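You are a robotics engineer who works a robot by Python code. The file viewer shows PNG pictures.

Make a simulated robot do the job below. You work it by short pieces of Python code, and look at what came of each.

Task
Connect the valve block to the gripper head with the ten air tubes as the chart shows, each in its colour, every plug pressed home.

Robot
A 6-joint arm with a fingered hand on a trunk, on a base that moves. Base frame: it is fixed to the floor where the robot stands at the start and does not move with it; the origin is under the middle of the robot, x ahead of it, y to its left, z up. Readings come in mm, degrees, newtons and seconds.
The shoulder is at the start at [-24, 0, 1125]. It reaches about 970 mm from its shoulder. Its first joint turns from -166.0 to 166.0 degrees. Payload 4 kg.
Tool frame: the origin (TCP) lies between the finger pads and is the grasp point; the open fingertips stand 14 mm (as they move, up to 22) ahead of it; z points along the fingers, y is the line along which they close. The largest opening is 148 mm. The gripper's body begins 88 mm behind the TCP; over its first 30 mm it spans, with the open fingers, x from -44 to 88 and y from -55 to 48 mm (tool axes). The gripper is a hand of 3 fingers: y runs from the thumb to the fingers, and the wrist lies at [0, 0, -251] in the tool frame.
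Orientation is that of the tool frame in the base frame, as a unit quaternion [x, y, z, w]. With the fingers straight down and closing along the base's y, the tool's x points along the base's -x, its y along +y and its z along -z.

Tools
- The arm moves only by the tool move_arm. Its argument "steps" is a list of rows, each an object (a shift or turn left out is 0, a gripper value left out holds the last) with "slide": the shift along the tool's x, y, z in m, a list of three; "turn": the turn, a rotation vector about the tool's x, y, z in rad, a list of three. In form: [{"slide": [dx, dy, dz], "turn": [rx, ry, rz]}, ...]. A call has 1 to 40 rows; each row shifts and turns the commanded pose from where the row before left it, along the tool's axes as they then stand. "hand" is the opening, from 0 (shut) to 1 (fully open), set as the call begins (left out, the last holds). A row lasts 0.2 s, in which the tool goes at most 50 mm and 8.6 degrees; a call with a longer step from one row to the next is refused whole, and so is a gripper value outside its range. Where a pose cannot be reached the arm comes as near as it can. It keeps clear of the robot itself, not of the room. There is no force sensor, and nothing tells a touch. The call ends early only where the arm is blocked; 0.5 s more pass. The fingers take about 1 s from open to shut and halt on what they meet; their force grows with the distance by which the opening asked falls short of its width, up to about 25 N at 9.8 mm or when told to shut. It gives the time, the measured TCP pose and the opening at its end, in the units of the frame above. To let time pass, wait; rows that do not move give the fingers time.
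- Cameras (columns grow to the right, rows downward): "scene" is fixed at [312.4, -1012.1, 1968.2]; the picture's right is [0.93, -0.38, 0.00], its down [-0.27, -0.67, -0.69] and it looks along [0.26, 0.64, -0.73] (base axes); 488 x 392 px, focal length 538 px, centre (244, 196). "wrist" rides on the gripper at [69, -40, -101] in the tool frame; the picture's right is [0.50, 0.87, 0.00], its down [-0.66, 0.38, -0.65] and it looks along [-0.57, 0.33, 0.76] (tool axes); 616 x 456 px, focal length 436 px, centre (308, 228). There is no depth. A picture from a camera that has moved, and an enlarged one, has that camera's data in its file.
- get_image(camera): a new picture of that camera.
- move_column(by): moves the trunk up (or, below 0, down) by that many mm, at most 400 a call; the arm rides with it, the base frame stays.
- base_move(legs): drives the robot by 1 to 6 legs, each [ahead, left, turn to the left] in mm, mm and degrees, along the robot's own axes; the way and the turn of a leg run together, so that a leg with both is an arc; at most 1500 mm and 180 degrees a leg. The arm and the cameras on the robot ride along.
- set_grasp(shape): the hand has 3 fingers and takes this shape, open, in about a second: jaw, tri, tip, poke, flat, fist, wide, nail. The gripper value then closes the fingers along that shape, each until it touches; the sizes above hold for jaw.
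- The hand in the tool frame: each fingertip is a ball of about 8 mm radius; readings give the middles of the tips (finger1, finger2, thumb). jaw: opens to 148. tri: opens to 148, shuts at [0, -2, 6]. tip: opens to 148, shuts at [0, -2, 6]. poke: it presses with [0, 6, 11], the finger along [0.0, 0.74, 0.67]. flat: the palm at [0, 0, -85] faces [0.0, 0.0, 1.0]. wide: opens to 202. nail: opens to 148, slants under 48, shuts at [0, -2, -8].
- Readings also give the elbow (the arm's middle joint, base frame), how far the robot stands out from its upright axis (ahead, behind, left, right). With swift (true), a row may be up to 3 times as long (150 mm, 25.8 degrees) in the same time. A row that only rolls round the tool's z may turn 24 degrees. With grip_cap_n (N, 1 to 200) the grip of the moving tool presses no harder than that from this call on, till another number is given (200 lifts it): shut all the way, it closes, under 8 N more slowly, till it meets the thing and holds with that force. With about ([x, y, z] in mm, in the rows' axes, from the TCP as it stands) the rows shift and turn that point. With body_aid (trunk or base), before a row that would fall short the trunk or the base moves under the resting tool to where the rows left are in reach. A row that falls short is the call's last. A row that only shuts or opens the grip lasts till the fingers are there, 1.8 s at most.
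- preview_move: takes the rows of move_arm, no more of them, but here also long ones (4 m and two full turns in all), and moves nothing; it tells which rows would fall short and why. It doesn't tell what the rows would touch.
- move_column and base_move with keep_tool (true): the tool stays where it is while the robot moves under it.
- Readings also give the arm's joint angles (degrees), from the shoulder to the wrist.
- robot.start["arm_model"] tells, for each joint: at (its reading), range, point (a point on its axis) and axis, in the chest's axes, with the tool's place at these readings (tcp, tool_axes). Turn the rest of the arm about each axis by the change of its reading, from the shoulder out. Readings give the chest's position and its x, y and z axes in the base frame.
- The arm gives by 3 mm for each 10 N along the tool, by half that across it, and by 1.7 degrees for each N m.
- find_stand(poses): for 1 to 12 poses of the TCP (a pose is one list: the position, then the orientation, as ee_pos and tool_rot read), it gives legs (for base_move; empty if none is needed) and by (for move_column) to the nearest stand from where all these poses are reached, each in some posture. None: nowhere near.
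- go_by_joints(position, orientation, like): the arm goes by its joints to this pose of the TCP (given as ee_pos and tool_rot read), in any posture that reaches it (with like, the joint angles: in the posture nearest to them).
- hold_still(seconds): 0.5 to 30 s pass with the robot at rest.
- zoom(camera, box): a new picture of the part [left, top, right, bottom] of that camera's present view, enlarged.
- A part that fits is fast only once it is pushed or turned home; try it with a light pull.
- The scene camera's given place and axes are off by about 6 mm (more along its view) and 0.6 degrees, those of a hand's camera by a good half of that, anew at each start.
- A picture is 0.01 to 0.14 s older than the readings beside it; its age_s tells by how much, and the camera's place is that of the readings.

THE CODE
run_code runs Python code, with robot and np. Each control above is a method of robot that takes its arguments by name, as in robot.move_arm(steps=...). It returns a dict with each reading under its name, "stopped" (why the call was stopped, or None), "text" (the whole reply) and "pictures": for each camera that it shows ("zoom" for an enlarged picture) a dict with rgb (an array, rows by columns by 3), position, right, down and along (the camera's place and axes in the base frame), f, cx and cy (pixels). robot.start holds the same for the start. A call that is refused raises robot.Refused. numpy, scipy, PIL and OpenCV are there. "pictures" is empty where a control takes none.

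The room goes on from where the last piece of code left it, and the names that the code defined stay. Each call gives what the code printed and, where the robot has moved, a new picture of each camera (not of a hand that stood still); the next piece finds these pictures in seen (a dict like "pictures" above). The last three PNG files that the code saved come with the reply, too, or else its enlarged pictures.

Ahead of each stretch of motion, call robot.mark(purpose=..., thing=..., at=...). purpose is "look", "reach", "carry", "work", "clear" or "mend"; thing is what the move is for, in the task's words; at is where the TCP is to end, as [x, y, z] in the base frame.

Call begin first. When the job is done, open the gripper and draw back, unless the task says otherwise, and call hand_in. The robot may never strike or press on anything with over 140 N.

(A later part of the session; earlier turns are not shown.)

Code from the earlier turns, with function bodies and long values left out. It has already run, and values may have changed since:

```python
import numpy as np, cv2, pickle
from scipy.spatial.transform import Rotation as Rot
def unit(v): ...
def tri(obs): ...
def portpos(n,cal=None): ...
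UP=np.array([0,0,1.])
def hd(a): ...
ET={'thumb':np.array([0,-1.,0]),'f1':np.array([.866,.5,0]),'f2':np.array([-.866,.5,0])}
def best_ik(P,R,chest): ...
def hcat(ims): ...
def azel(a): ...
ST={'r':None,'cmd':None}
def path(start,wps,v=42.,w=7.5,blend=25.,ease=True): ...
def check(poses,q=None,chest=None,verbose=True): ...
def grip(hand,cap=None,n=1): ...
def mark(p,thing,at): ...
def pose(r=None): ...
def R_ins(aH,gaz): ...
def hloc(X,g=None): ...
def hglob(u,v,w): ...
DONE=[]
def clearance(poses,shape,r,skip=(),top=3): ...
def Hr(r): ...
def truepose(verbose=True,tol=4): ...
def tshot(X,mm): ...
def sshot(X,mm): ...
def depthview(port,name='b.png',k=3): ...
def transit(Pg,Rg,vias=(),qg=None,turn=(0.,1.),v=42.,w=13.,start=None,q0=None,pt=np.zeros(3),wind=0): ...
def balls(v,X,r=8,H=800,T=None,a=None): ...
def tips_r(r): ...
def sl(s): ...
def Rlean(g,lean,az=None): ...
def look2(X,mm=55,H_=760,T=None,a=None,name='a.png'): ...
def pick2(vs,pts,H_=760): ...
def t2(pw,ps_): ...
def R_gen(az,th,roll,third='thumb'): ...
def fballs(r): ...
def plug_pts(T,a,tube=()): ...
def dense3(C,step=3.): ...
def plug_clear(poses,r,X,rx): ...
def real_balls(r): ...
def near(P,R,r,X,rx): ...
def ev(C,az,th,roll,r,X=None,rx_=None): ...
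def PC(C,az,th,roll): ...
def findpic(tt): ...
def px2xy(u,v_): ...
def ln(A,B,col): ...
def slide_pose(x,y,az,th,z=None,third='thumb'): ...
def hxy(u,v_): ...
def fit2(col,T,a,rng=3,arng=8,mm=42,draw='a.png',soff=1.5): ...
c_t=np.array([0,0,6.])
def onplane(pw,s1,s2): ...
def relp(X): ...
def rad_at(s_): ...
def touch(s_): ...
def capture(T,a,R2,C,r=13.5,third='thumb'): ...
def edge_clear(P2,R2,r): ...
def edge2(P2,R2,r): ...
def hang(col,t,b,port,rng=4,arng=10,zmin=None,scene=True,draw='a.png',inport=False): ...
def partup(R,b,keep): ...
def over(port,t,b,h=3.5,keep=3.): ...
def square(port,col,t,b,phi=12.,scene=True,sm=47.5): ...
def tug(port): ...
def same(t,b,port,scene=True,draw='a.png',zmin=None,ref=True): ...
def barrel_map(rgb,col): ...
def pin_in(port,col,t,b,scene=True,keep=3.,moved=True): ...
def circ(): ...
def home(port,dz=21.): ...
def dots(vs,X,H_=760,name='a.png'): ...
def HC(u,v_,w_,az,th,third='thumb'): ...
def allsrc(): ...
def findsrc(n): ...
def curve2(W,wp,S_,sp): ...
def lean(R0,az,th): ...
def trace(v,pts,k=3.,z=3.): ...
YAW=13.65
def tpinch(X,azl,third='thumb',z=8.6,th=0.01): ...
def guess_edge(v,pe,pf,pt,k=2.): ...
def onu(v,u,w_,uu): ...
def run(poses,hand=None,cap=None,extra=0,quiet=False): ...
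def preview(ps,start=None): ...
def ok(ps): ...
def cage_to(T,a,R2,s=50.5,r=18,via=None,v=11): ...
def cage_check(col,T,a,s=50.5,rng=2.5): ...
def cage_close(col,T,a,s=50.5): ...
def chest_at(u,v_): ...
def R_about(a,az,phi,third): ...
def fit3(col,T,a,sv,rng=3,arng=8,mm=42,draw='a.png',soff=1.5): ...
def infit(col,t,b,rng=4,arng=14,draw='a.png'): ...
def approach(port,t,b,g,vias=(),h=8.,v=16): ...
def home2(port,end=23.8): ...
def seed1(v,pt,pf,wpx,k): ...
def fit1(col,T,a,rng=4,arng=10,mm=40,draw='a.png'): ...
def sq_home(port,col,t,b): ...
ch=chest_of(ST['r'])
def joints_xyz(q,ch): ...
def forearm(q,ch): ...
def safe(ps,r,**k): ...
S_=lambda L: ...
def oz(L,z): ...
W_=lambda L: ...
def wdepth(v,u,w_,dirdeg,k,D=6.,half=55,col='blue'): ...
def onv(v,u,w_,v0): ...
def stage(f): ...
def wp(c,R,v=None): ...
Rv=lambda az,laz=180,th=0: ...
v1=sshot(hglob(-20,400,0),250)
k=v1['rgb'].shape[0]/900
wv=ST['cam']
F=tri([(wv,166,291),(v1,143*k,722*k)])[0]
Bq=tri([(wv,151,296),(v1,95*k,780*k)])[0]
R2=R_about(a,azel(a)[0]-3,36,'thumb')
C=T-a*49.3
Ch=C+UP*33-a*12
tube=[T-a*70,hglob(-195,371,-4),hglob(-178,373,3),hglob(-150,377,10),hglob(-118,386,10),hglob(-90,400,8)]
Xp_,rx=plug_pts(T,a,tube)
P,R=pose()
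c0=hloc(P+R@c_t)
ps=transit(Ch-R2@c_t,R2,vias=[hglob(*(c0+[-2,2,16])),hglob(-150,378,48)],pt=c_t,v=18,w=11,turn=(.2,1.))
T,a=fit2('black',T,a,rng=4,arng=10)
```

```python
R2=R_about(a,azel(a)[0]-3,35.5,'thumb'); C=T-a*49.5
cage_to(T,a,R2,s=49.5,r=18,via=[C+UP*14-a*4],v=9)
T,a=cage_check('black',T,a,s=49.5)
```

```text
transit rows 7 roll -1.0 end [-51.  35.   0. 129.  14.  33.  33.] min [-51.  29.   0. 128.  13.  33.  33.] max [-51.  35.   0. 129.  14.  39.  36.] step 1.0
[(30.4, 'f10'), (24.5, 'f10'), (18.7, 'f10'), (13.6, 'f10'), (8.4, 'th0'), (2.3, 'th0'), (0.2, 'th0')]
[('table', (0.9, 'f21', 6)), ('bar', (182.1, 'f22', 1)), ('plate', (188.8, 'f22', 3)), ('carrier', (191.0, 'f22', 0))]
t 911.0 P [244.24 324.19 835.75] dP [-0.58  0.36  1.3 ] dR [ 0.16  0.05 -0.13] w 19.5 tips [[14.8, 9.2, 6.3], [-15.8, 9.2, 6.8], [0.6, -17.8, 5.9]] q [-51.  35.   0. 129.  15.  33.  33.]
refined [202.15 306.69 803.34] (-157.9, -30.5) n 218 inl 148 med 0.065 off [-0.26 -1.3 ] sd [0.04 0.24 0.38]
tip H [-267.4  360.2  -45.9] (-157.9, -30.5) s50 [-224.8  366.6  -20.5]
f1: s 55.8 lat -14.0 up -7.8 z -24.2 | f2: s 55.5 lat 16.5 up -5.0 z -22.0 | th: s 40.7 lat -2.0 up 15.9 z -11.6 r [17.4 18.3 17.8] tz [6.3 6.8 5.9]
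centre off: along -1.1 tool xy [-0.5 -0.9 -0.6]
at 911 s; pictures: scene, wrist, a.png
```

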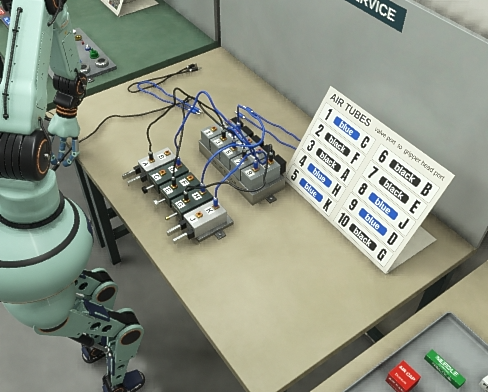

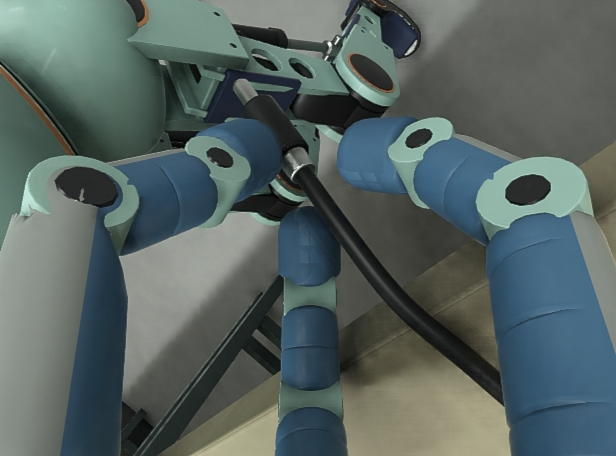

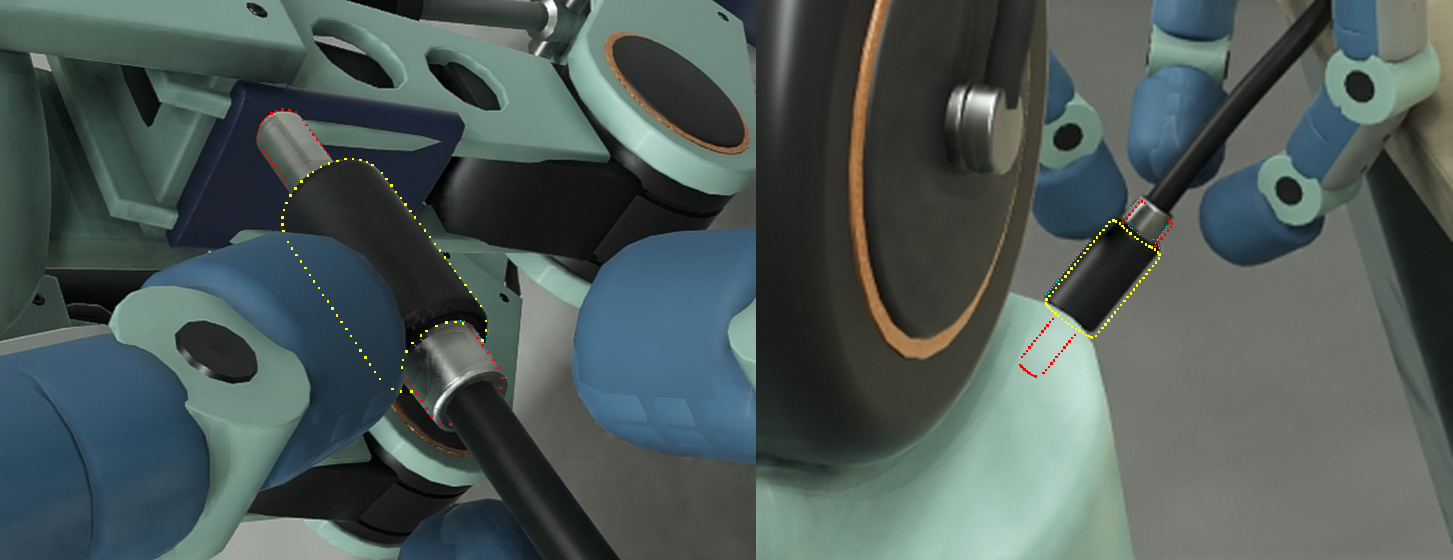

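```python
grip(0,14)
b=unit(np.array([0,0,1.])+ET['thumb']*np.tan(np.radians(25))); t=c_t+b*53
t,b=infit('black',t,b,draw='b.png')
P,R=pose(); ST['cmd']=(P,R); c0=hloc(P+R@c_t); assert (t-c_t)@b<57
ps=path((P,R),[wp(c0+[-3,0,25],R,12),wp((-218,362,110),R,26),wp((-195,345,300),Rv(172,180,22),34)],v=34,w=8); check(ps); safe(ps,10); ok(ps)
mark('carry',ST['thing'],ps[-1][0]); run(ps,extra=0)
v1=sshot(hglob(40,380,60),280); balls(v1,[],H=800).save('a.png')
```

```text
t 912.3 P [244.34 324.21 835.74] dP [-0.49  0.38  1.29] dR [ 0.18  0.05 -0.14] w 0.0 tips [[8.2, 3.7, 8.2], [-8.9, 3.5, 7.7], [0.3, -7.8, 5.1]] q [-51.  35.   0. 129.  15.  33.  33.]
t [ -0.89 -22.96  54.28] b [-0.04 -0.48  0.88] phi 28.5 s 52.8
rows 14 ik err 0.03 end [-48.  -7.   0. 118.  11.  79.  52.] min [-52.  -7.   0. 118.  10.  33.  33.] max [-48.  35.   0. 130.  15.  79.  52.] step 5.0
[('table', (8.4, 'f21', 0)), ('bar', (190.0, 'f22', 0)), ('plate', (196.3, 'f22', 0)), ('carrier', (201.0, 'f22', 0))]
t 915.8 P [ 275.2   310.9  1155.17] dP [-3.12  1.4   0.41] dR [-0.24 -0.2  -0.06] w 0.0 tips [[7.0, 4.2, 7.0], [-8.9, 5.6, 7.8], [-0.3, -6.0, 6.1]] q [-49.  -7.   0. 118.  11.  80.  53.]
at 916 s; pictures: scene, wrist, b.png, a.png
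```

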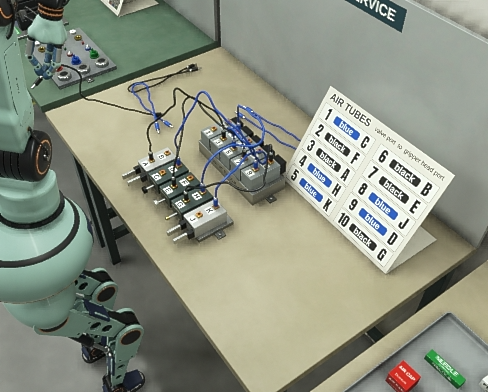

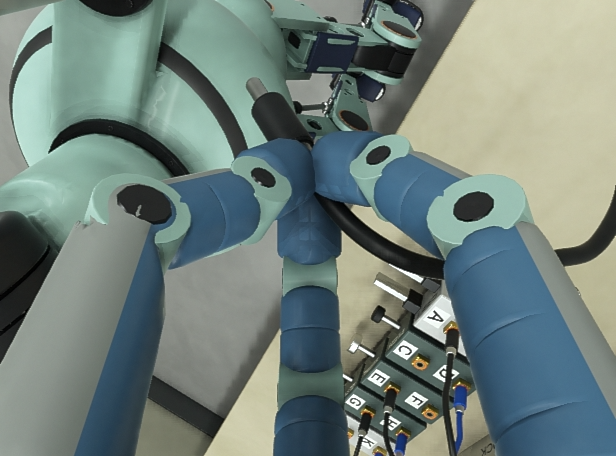

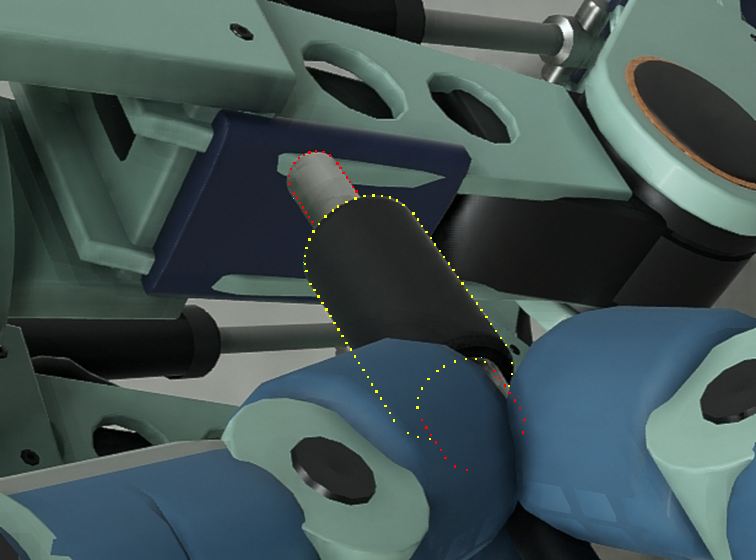

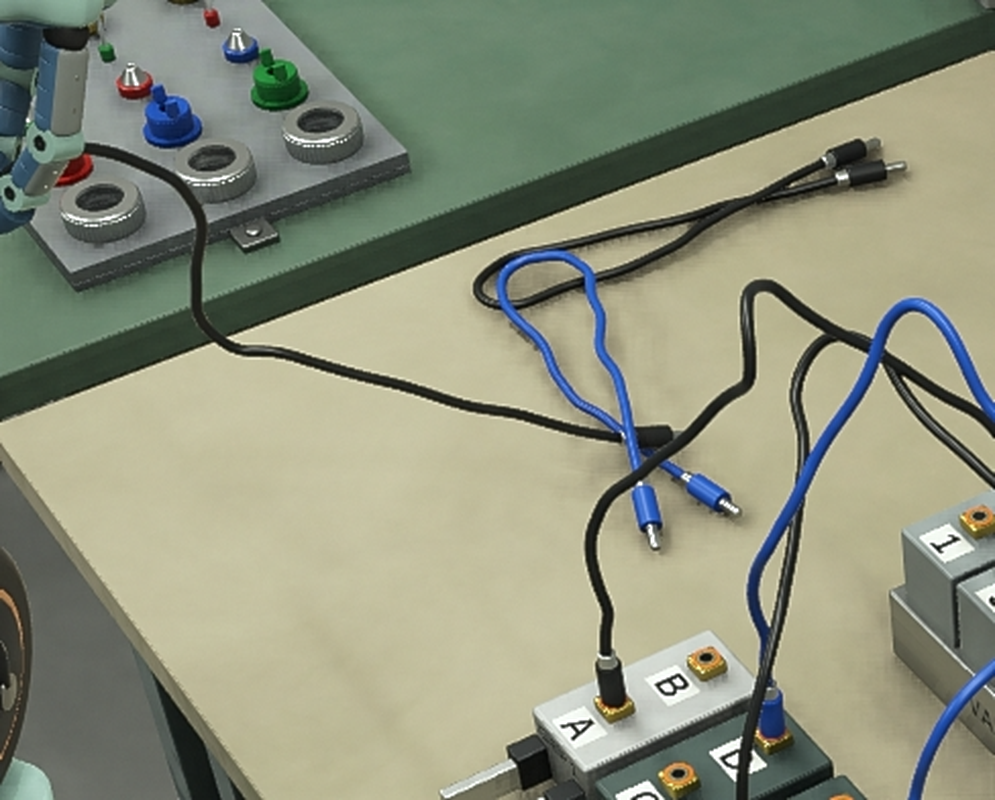

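```python
P,R=pose(); ST['cmd']=(P,R)
Rm=Rv(165,180,10); Cm=hglob(-55,345,480)
ps=transit(Cm-Rm@c_t,Rm,vias=[hglob(-105,345,385)],pt=c_t,v=26,w=8); safe(ps,10); ok(ps)
mark('carry',ST['thing'],ps[-1][0]); run(ps,extra=2)
v1=sshot(hglob(40,370,100),280); balls(v1,[],H=800).save('a.png')
```

```text
transit rows 13 roll 7.0 end [-41.   1.   0.  75.   2. 106.  56.] min [-49.  -7.   0.  75.   2.  80.  53.] max [-41.   1.   0. 118.  11. 106.  56.] step 5.0
[('table', (291.0, 'f10', 0)), ('plugA', (314.7, 'f22', 0)), ('mod', (321.2, 'f20', 0)), ('bar', (323.0, 'f20', 0))]
t 919.2 P [ 415.02  339.72 1333.59] dP [ 1.83 -2.55 -1.52] dR [0.11 0.28 0.1 ] w 0.0 tips [[7.0, 4.2, 7.0], [-8.9, 5.6, 7.8], [-0.3, -6.0, 6.1]] q [-40.   2.   0.  74.   2. 106.  55.]
at 921 s; pictures: scene, wrist, a.png
```

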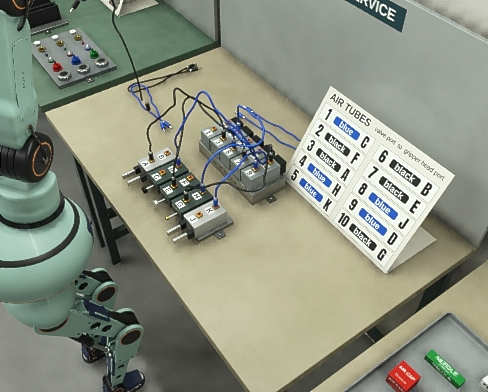

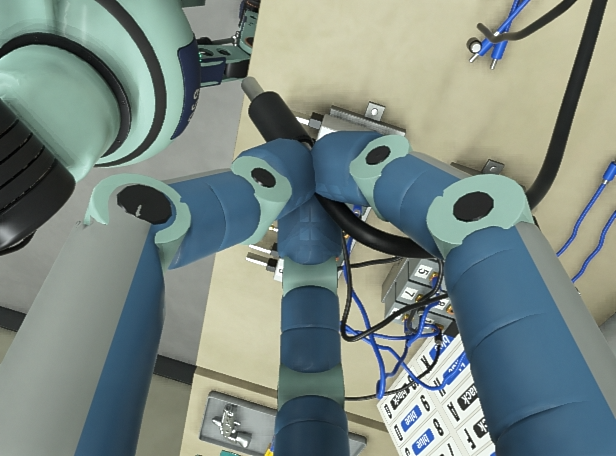

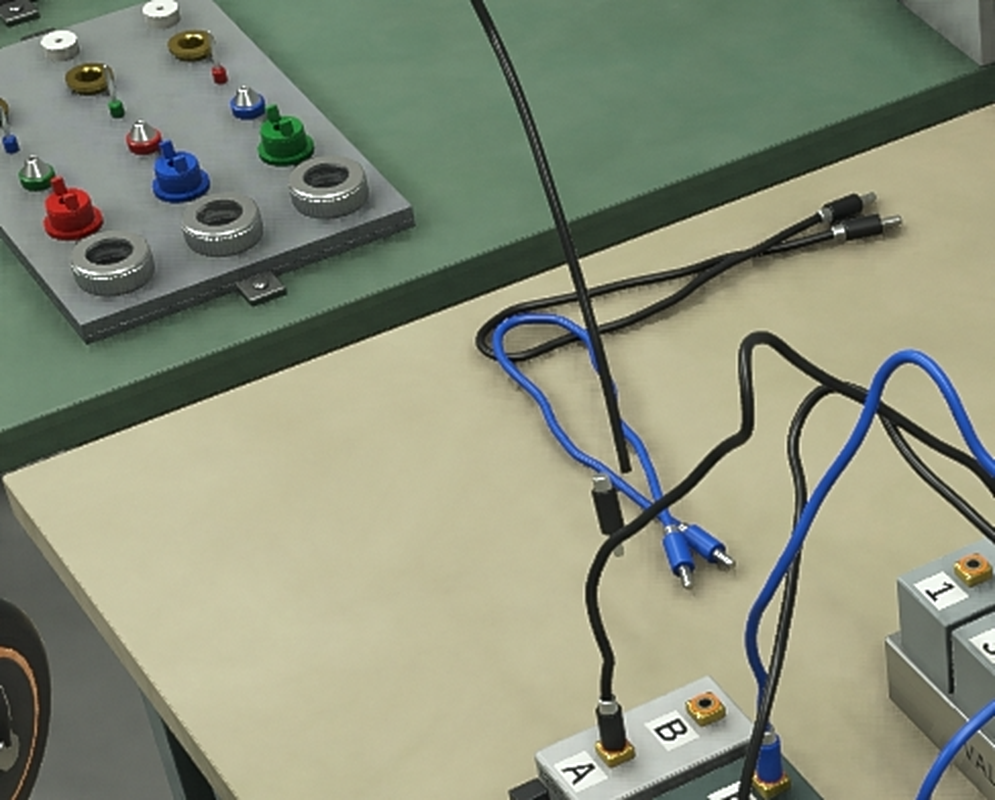

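```python
t,b=infit('black',t,b,rng=2,arng=8,draw='b.png')
P,R=pose(); ST['cmd']=(P,R); Ra=R_ins(b,-142+YAW)
ps1=path((P,R),[wp((-128,320,482),Rv(128,180,19)),wp((-135,170,478),Rv(80,180,15)),wp((-130,10,470),Rv(48,180,14)),wp((-150,-140,435),Rv(35,200,20)),wp((-172,-165,300),Ra)],v=34,w=9)
e,Q=check(ps1); safe(ps1,10); ok(ps1)
mark('carry',ST['thing'],ps1[-1][0]); run(ps1,extra=2)
P,R=truepose(verbose=False); T,a=fit2('black',P+R@t,R@b,rng=4,arng=10,draw='b.png'); t=R.T@(T-P); b=R.T@a; print(t,b,np.degrees(np.arccos(b[2])))
v1=sshot(hglob(-60,-60,90),300); balls(v1,[],H=800).save('a.png')
```

```text
t [  0.51 -25.66  52.95] b [ 0.   -0.55  0.83] phi 33.4 s 53.6
rows 25 ik err 0.01 end [ 35.  -8.   0. 121. -29.  73. 118.] min [-41. -21.   0.  74. -29.  73.  55.] max [ 41.   2.   0. 121.   7. 110. 118.] step 9.0
[('plugG', (230.1, 'th2', 24)), ('plugK', (247.4, 'th2', 24)), ('mod', (249.1, 'th0', 24)), ('bar', (250.2, 'th0', 24))]
t 929.7 P [ 420.24 -176.13 1154.5 ] dP [-0.67  2.47  0.29] dR [ 0.05 -0.35 -0.36] w 0.0 tips [[8.8, 3.0, 6.8], [-7.7, 5.9, 8.3], [-0.3, -6.0, 6.1]] q [ 34.  -8.   0. 121. -29.  73. 119.]
refined [ 410.51 -176.02 1096.76] (130.7, -80.0) n 253 inl 205 med 0.066 off [ 1.02 -0.86] sd [0.4  0.11 0.41]
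tip H [-178.9 -158.   247.6] (130.7, -80.0) s50 [-175.  -165.7  296.8]
f1: s 55.8 lat -2.9 up -6.7 z 301.3 | f2: s 53.4 lat 3.5 up 8.7 z 301.7 | th: s 49.7 lat -8.9 up 2.9 z 297.0 r [9.3 9.7 6. ] tz [6.8 8.3 6.1]
[ -7.68 -26.62  51.69] [-0.17 -0.57  0.81] 36.221996667210234
at 933 s; pictures: scene, wrist, b.png, a.png
```

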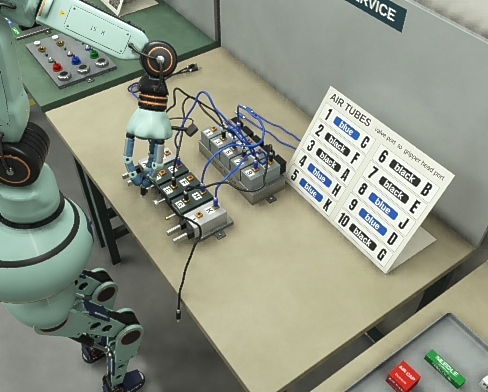

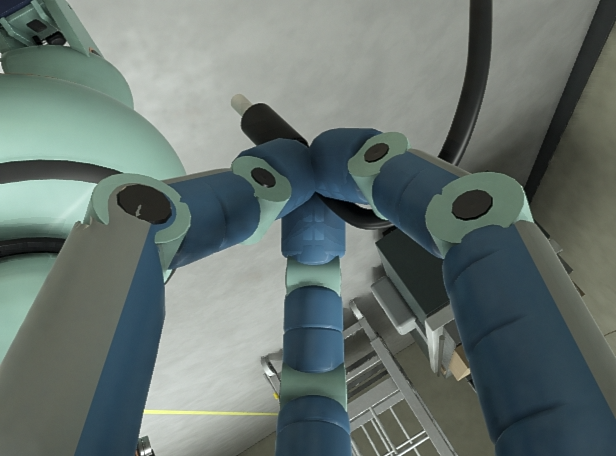

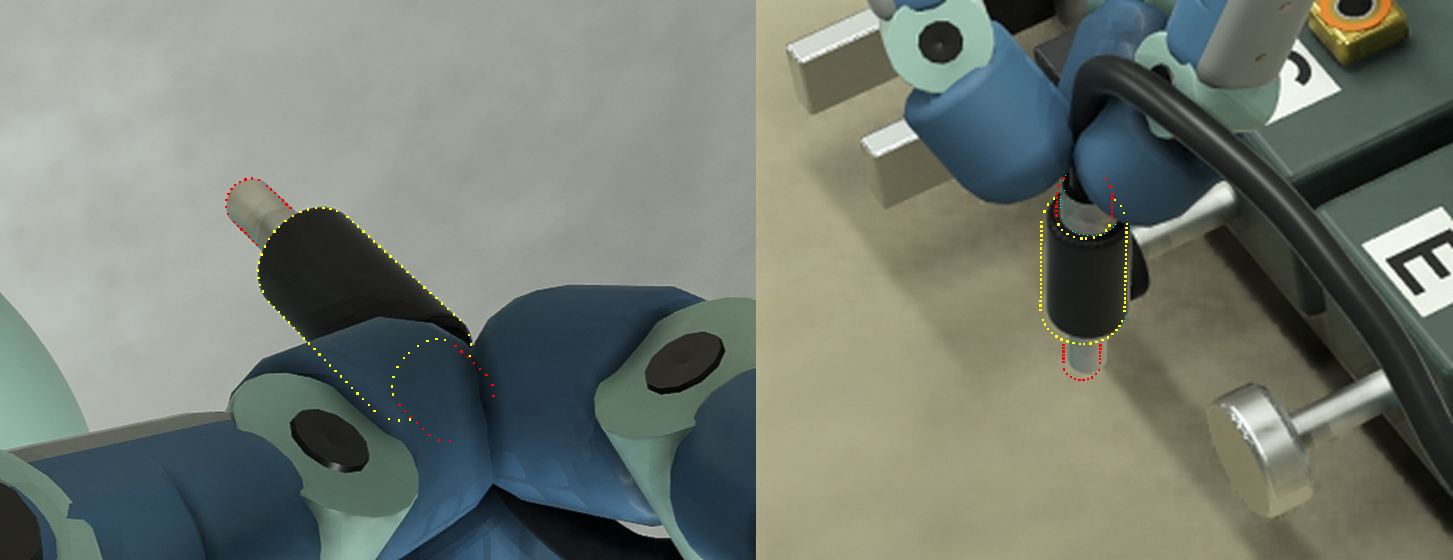

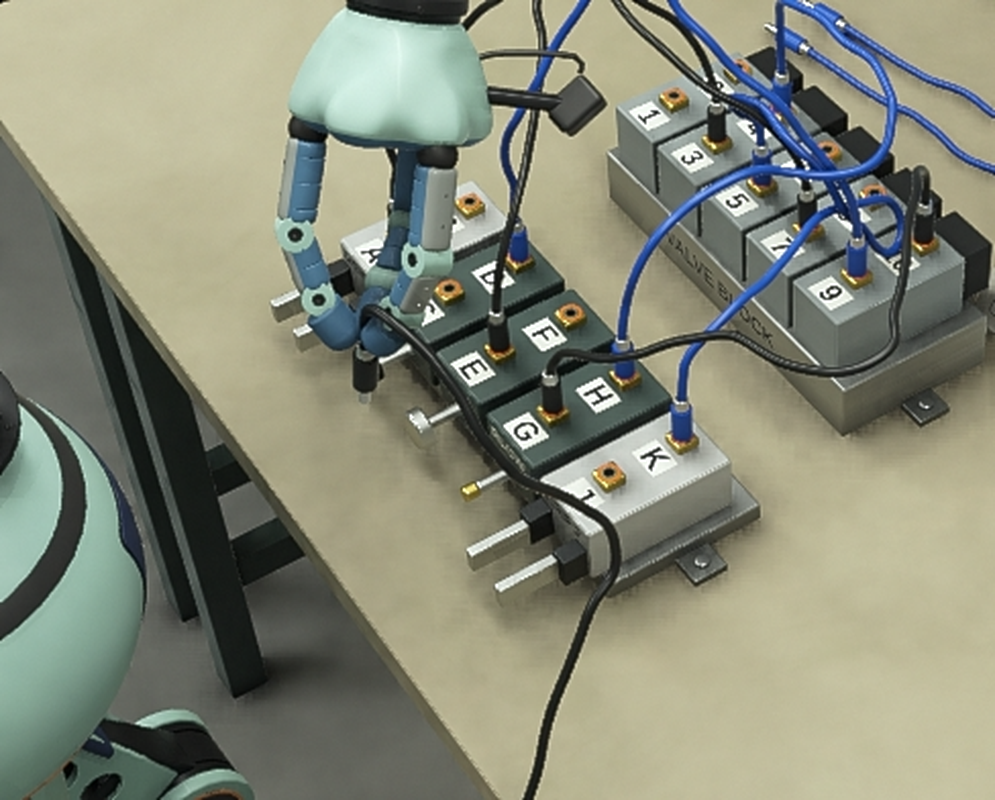

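```python
approach('F',t,b,-148+YAW,vias=[hglob(-75,-80,200),hglob(12,-12,150),portpos('F')+UP*40],h=9,v=20)
t,b=hang('black',t,b,'F')
v1=sshot(hglob(-20,-40,110),290); balls(v1,[],H=800).save('b.png')
```

```text
transit rows 22 roll 22.0 end [  2.  28.   0. 101. -20.  75. 172.] min [  2.  -8.   0. 101. -29.  73. 119.] max [ 34.  28.   0. 122. -20.  81. 172.] step 4.0
[('plugE', (42.8, 'f20', 21)), ('plugD', (44.6, 'f20', 21)), ('fitF', (45.9, 'th0', 21)), ('plugH', (50.4, 'f10', 21))]
t 938.0 P [577.85  32.14 981.14] dP [ 0.01  0.18 -0.36] dR [0.3  0.4  0.19] w 0.0 tips [[8.8, 3.0, 6.8], [-7.7, 5.9, 8.3], [-0.3, -6.0, 6.1]] q [  2.  29.   0. 100. -20.  76. 172.]
refined [574.55  25.16 924.25] (-25.5, -87.6) n 244 inl 162 med 0.065 off [-0.68 -0.75] sd [0.2  0.03 0.22]
t [ -5.17 -27.51  50.23] b [-0.13 -0.59  0.8 ] phi 37.1 tip-port [ 2.23 -0.72  9.82] lean [ 2.13 -1.02]
at 940 s; pictures: scene, wrist, a.png, b.png
```

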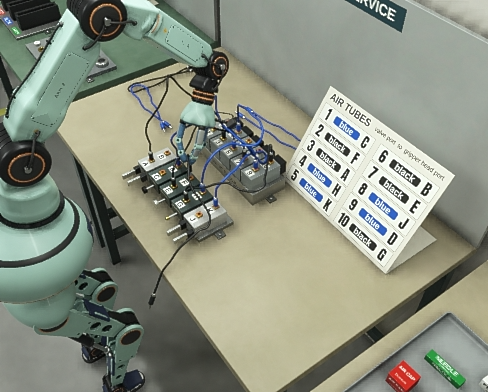

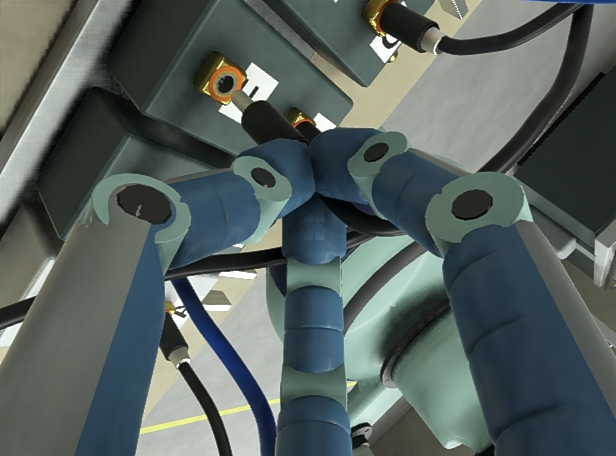

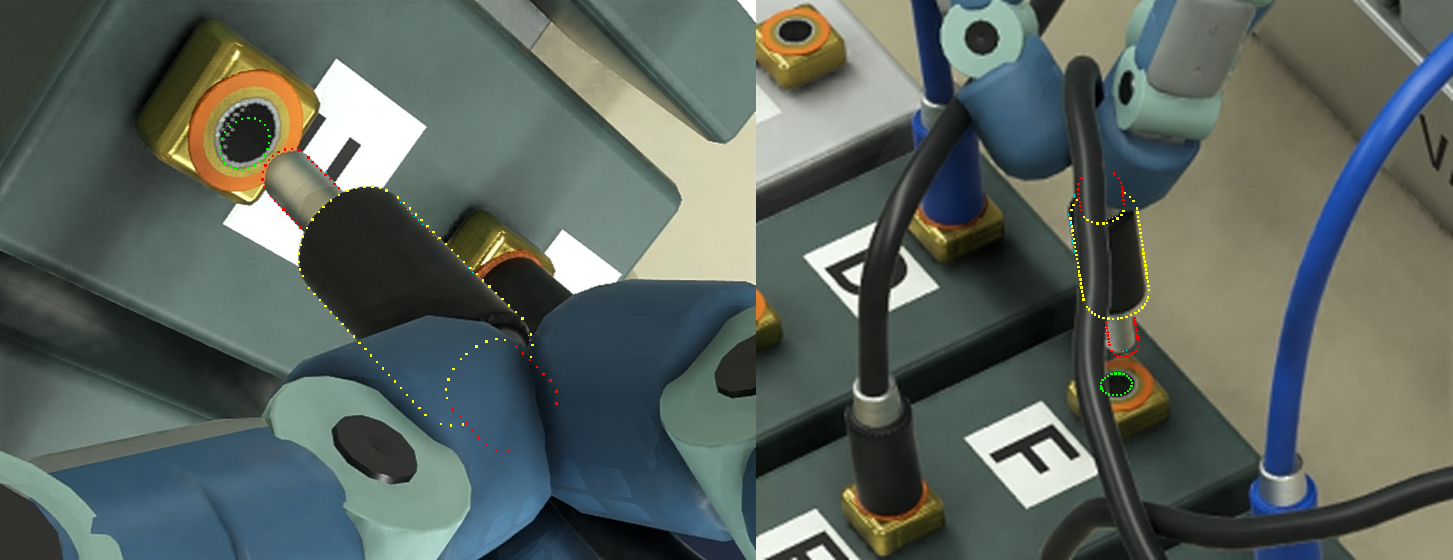

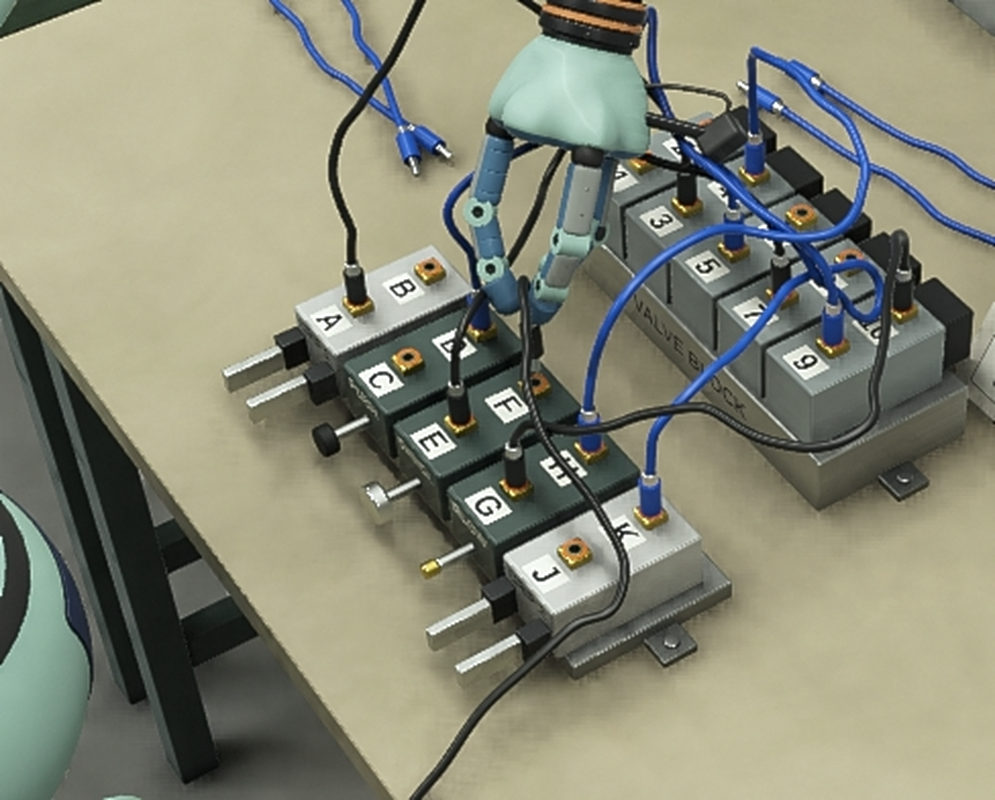

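```python
P,R=pose(); ST['cmd']=(P,R); q=portpos('F'); d=q-(P+R@t); R2=Rot.from_rotvec(UP*np.radians(3)).as_matrix()@R
run([(P+R@t+d*[.8,.8,0]+UP*(d[2]+4.5)*f-R2@t,R2) for f in (.6,1)],extra=1,quiet=True); t,b=same(t,b,'F'); truepose()
```

```text
moved [0.06 0.27 0.14] phi 36.1 tip-port [-1.13  0.64  3.96] lean [ 1.25 -1.72]
no ports seen
at 941 s; pictures: scene, wrist, a.png
```

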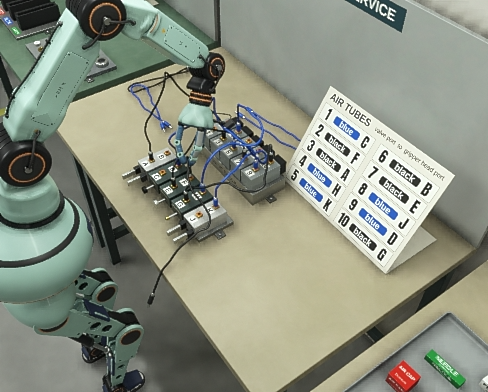

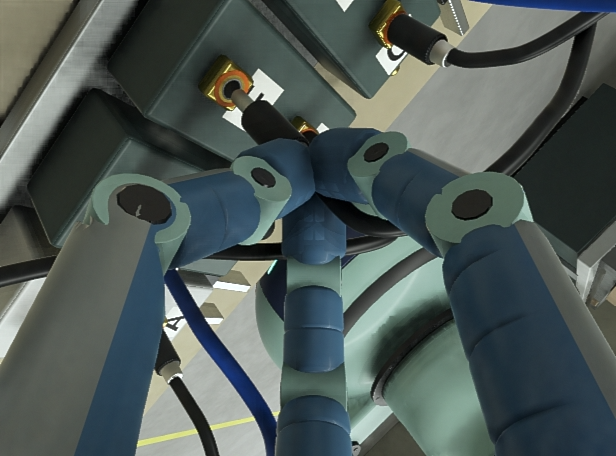

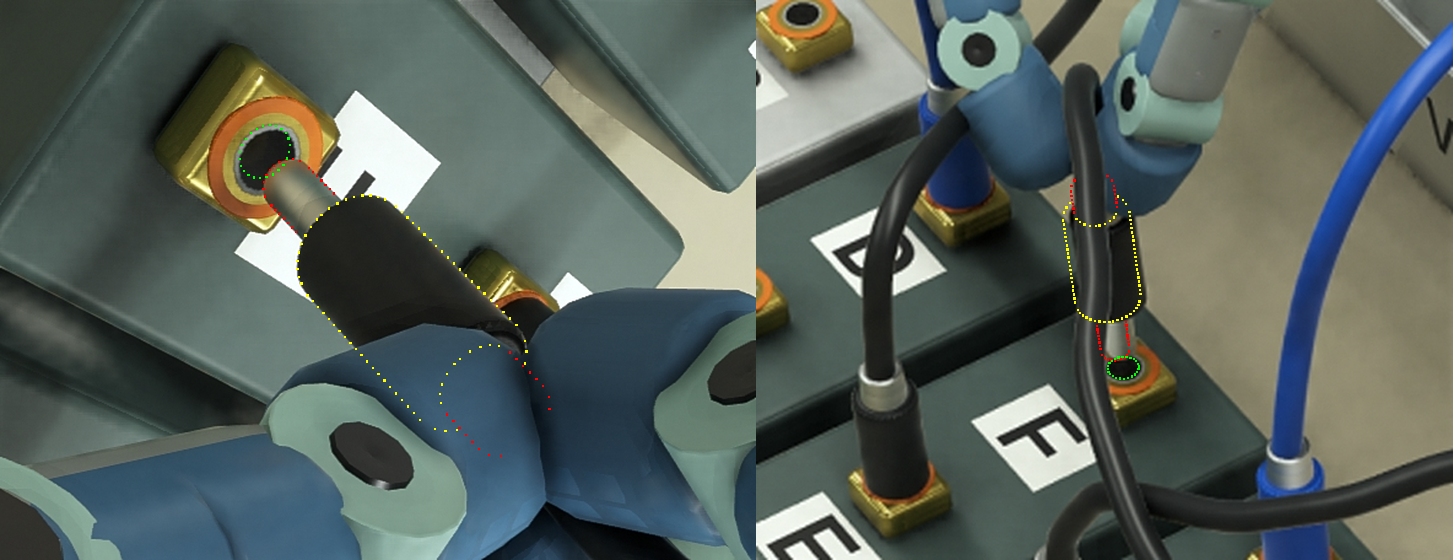

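```python
P,R=pose(); d=portpos('F')-(P+R@t); t2=t+R.T@(d*[.8,.8,0])
t,b=pin_in('F','black',t2,b,moved=False)
```

```text
refined [572.05  25.44 909.65] (-63.8, -88.6) n 178 inl 120 med 0.089 off [-0.62 -0.7 ] sd [0.2  0.04 0.22]
t [ -5.74 -26.71  50.44] b [-0.15 -0.57  0.81] phi 35.8 tip-port [-0.27 -0.44 -4.78] lean [ 0.61 -1.23]
at 942 s; pictures: scene, wrist, a.png
```

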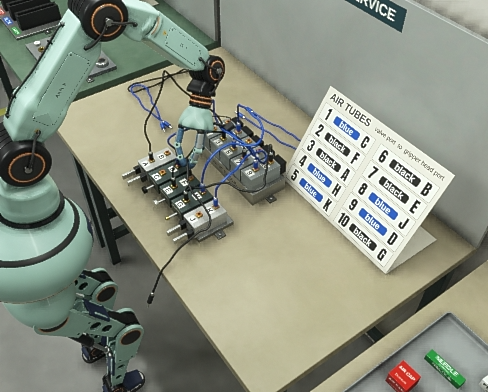

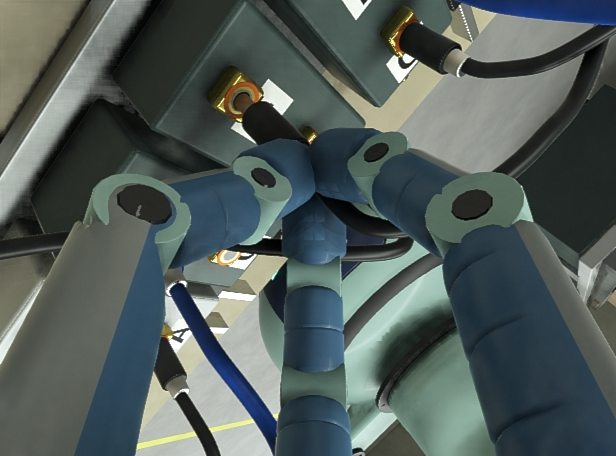

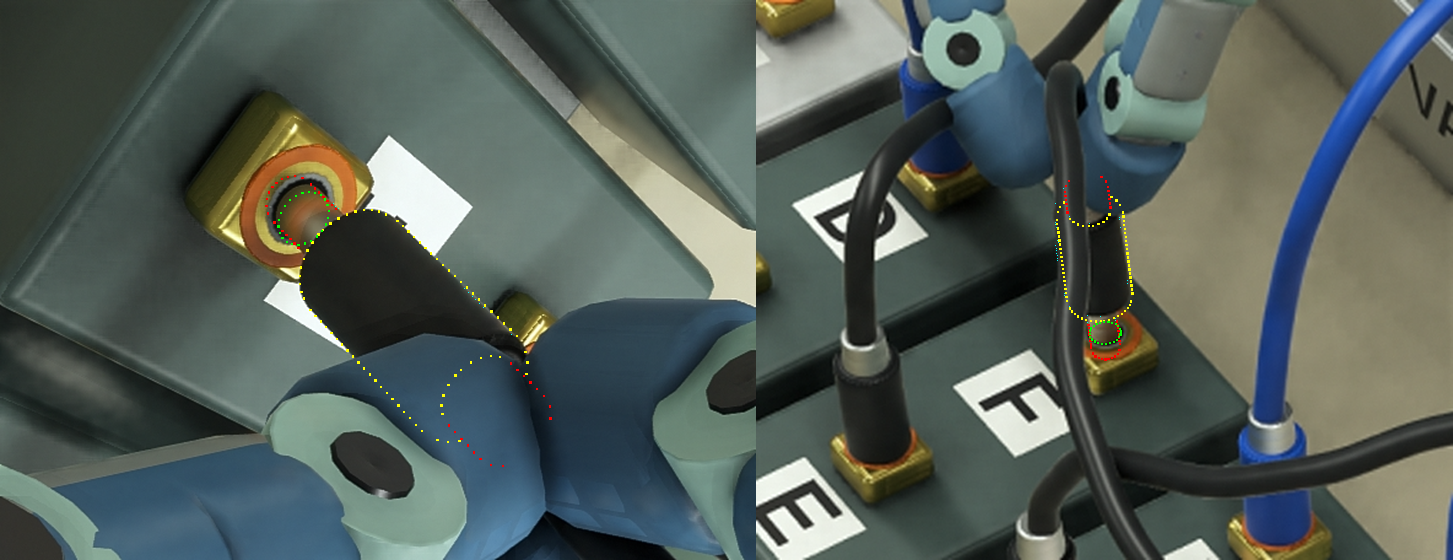

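```python
t,b=square('F','black',t,b,phi=12); print(circ()-portpos('F'))
```

```text
refined [572.05  26.18 906.53] (48.1, -87.4) n 140 inl 106 med 0.069 off [-0.22 -0.21] sd [0.17 0.05 0.29]
t [ -1.86 -10.45  58.13] b [-0.07 -0.25  0.97] phi 14.9 tip-port [-0.27  0.29 -7.9 ] lean [1.76 1.96]
[-2.14  0.88 44.99]
at 944 s; pictures: scene, wrist, a.png
```

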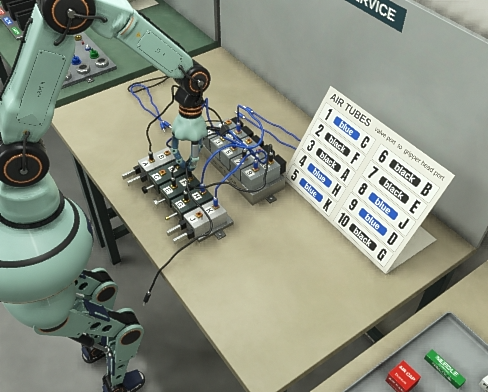

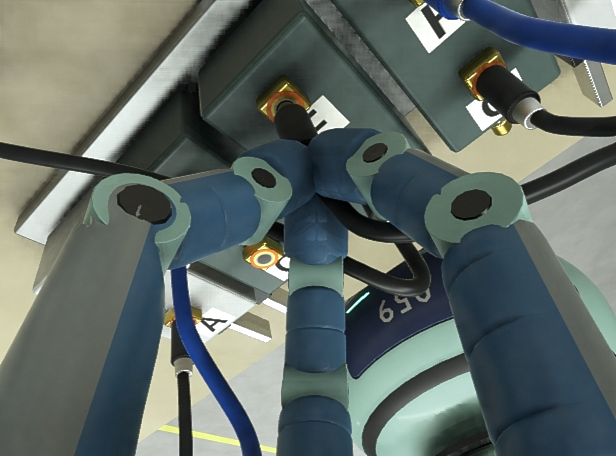

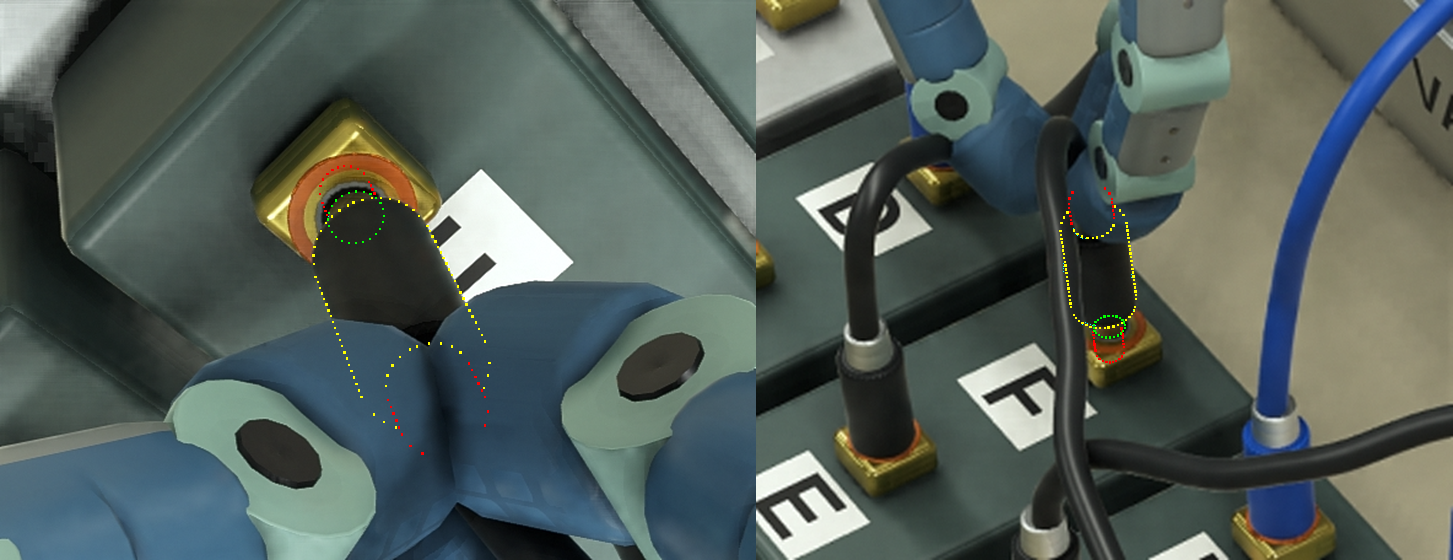

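```python
home2('F',end=25); tug('F')
```

```text
top [-2.14  0.88 44.99]
t 945.3 P [575.97  30.36 952.71] dP [1.61 2.76 7.12] dR [-0.24 -0.12 -0.03] w 0.0 tips [[8.9, 1.9, 6.7], [-7.7, 8.3, 6.6], [0.4, -4.7, 5.5]] q [  9.  18.   0. 117. -10.  47. 159.]
[ 0.21  1.48 32.86]
t 946.7 P [574.15  27.84 957.44] dP [-0.21  0.25  0.23] dR [ 0.03 -0.1  -0.06] w 0.0 tips [[8.2, 1.0, 7.0], [-7.5, 6.6, 8.4], [0.3, -5.6, 5.0]] q [ 10.  18.   0. 117. -10.  48. 159.]
t 947.6 P [574.72  28.6  953.32] dP [0.36 1.01 7.26] dR [-0.08 -0.29  0.05] w 0.0 tips [[8.3, 2.2, 7.3], [-8.2, 8.1, 7.1], [-0.2, -5.1, 4.4]] q [  9.  18.   0. 117. -10.  47. 159.]
at 948 s; pictures: scene, wrist, b.png
```

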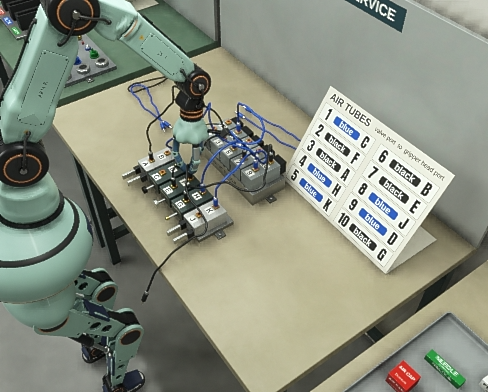

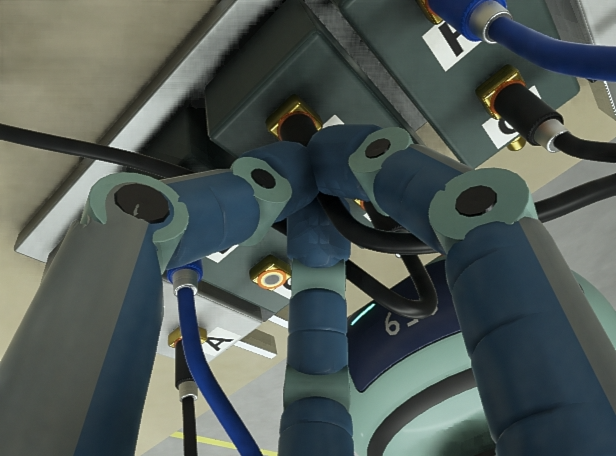

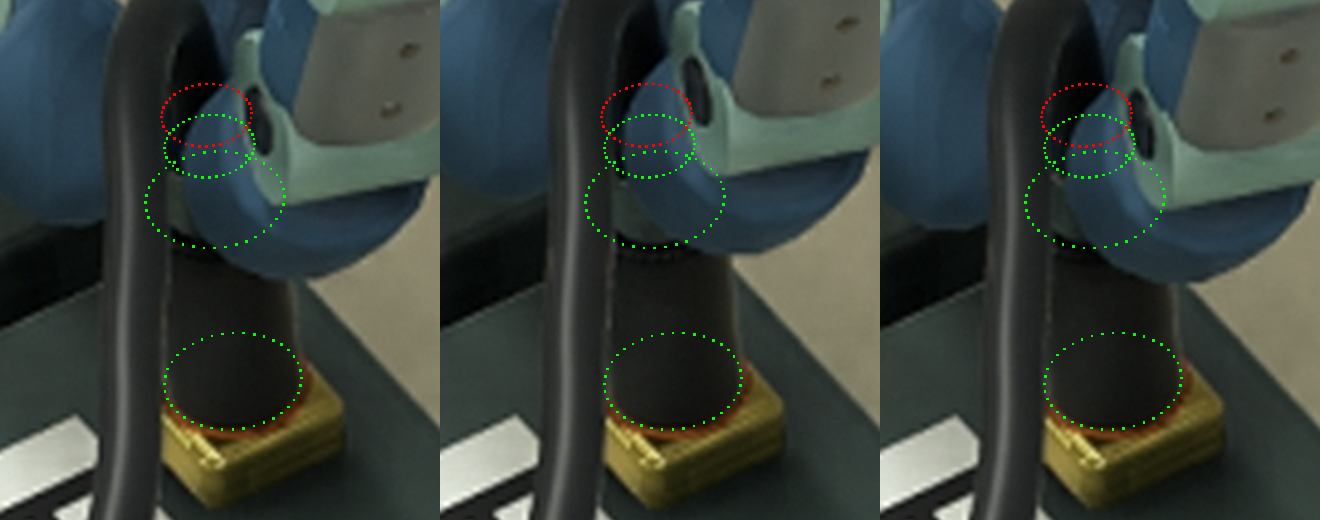

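```python
def pull_off(port,extra=8.):
    Pc,Rc=ST['cmd']; sprung=pose()[0][2]-Pc[2]; im1=depthview(port,name=None); up=sprung+extra
    mark('work',ST['thing'],Pc+UP*up); run([(Pc+UP*up*f_,Rc) for f_ in (.4,.75,1)],extra=1); hcat([im1,depthview(port,name=None)]).save('b.png')
pull_off('F')
```

```text
t 949.0 P [574.57  27.13 959.85] dP [ 0.21 -0.46 -1.46] dR [ 0.01 -0.02  0.06] w 0.0 tips [[9.9, 0.5, 7.0], [-8.4, 7.8, 8.3], [-0.8, -5.7, 4.5]] q [ 10.  17.   0. 117. -10.  48. 158.]
at 949 s; pictures: scene, wrist, b.png
```

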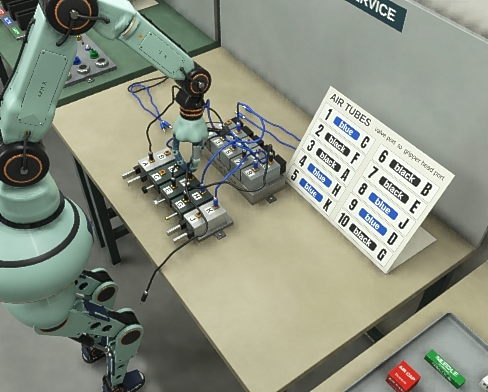

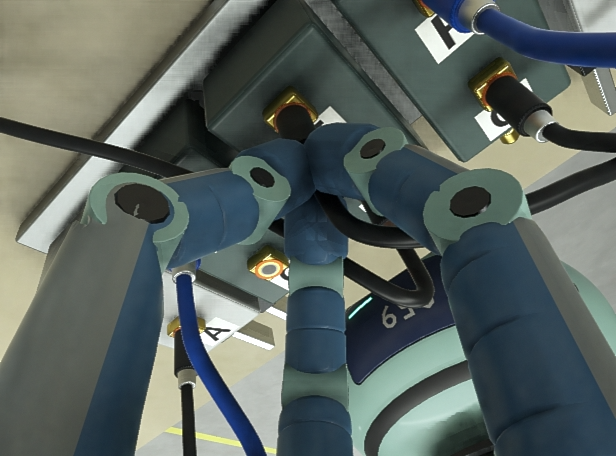

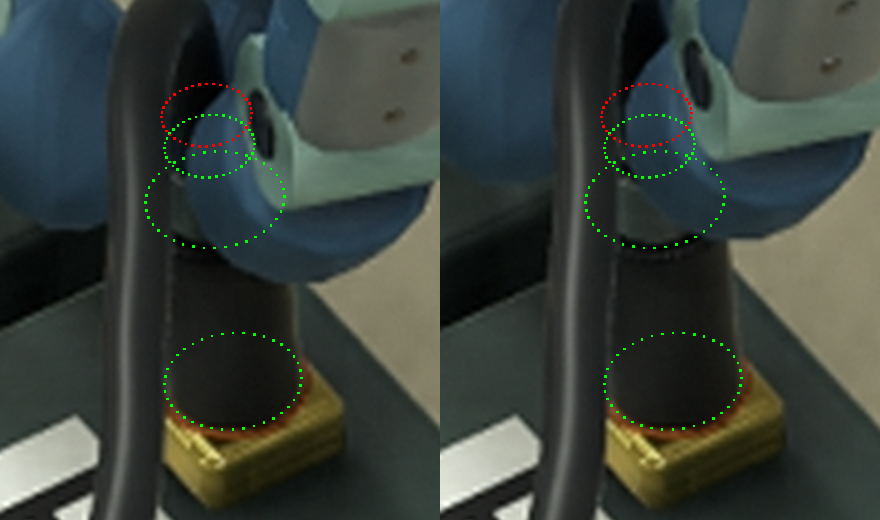

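```python
DONE.append('F'); Pc,Rc=ST['cmd']; e=hd(15+YAW)
ps=[(Pc-UP*1.5,Rc),(Pc-UP*1,Rc),(Pc+UP*8+e*2,Rc),(Pc+UP*28+e*10,Rc),(Pc+UP*55+e*16,Rc),(Pc+UP*80+e*14,Rc),(Pc+UP*95+e*8,Rc)]; safe(ps[2:],21,skip=('F',)); ok(ps)
mark('clear',ST['thing'],ps[-1][0]); run(ps,hand=Hr(21),cap=200,extra=0)
truepose(); v1=sshot(hglob(-70,-80,90),270); v0=tshot(hglob(-130,-150,20),350); vs=[v0,v1]; hcat([balls(v_,[],H=760) for v_ in vs]).save('a.png')
```

```text
[('plugE', (29.4, 'f20', 0)), ('plugH', (31.2, 'f10', 0)), ('plugD', (36.7, 'f20', 0)), ('fitF', (37.9, 'th0', 0))]
t 950.9 P [ 582.47   32.39 1055.44] dP [ 1.09  0.96 -0.87] dR [ 0.03 -0.17  0.18] w 27.6 tips [[17.1, 11.5, 5.6], [-17.9, 10.0, 5.8], [-0.3, -21.4, 5.9]] q [  9.   9.   0. 110.  -8.  62. 156.]
no ports seen
at 951 s; pictures: scene, wrist, a.png
```

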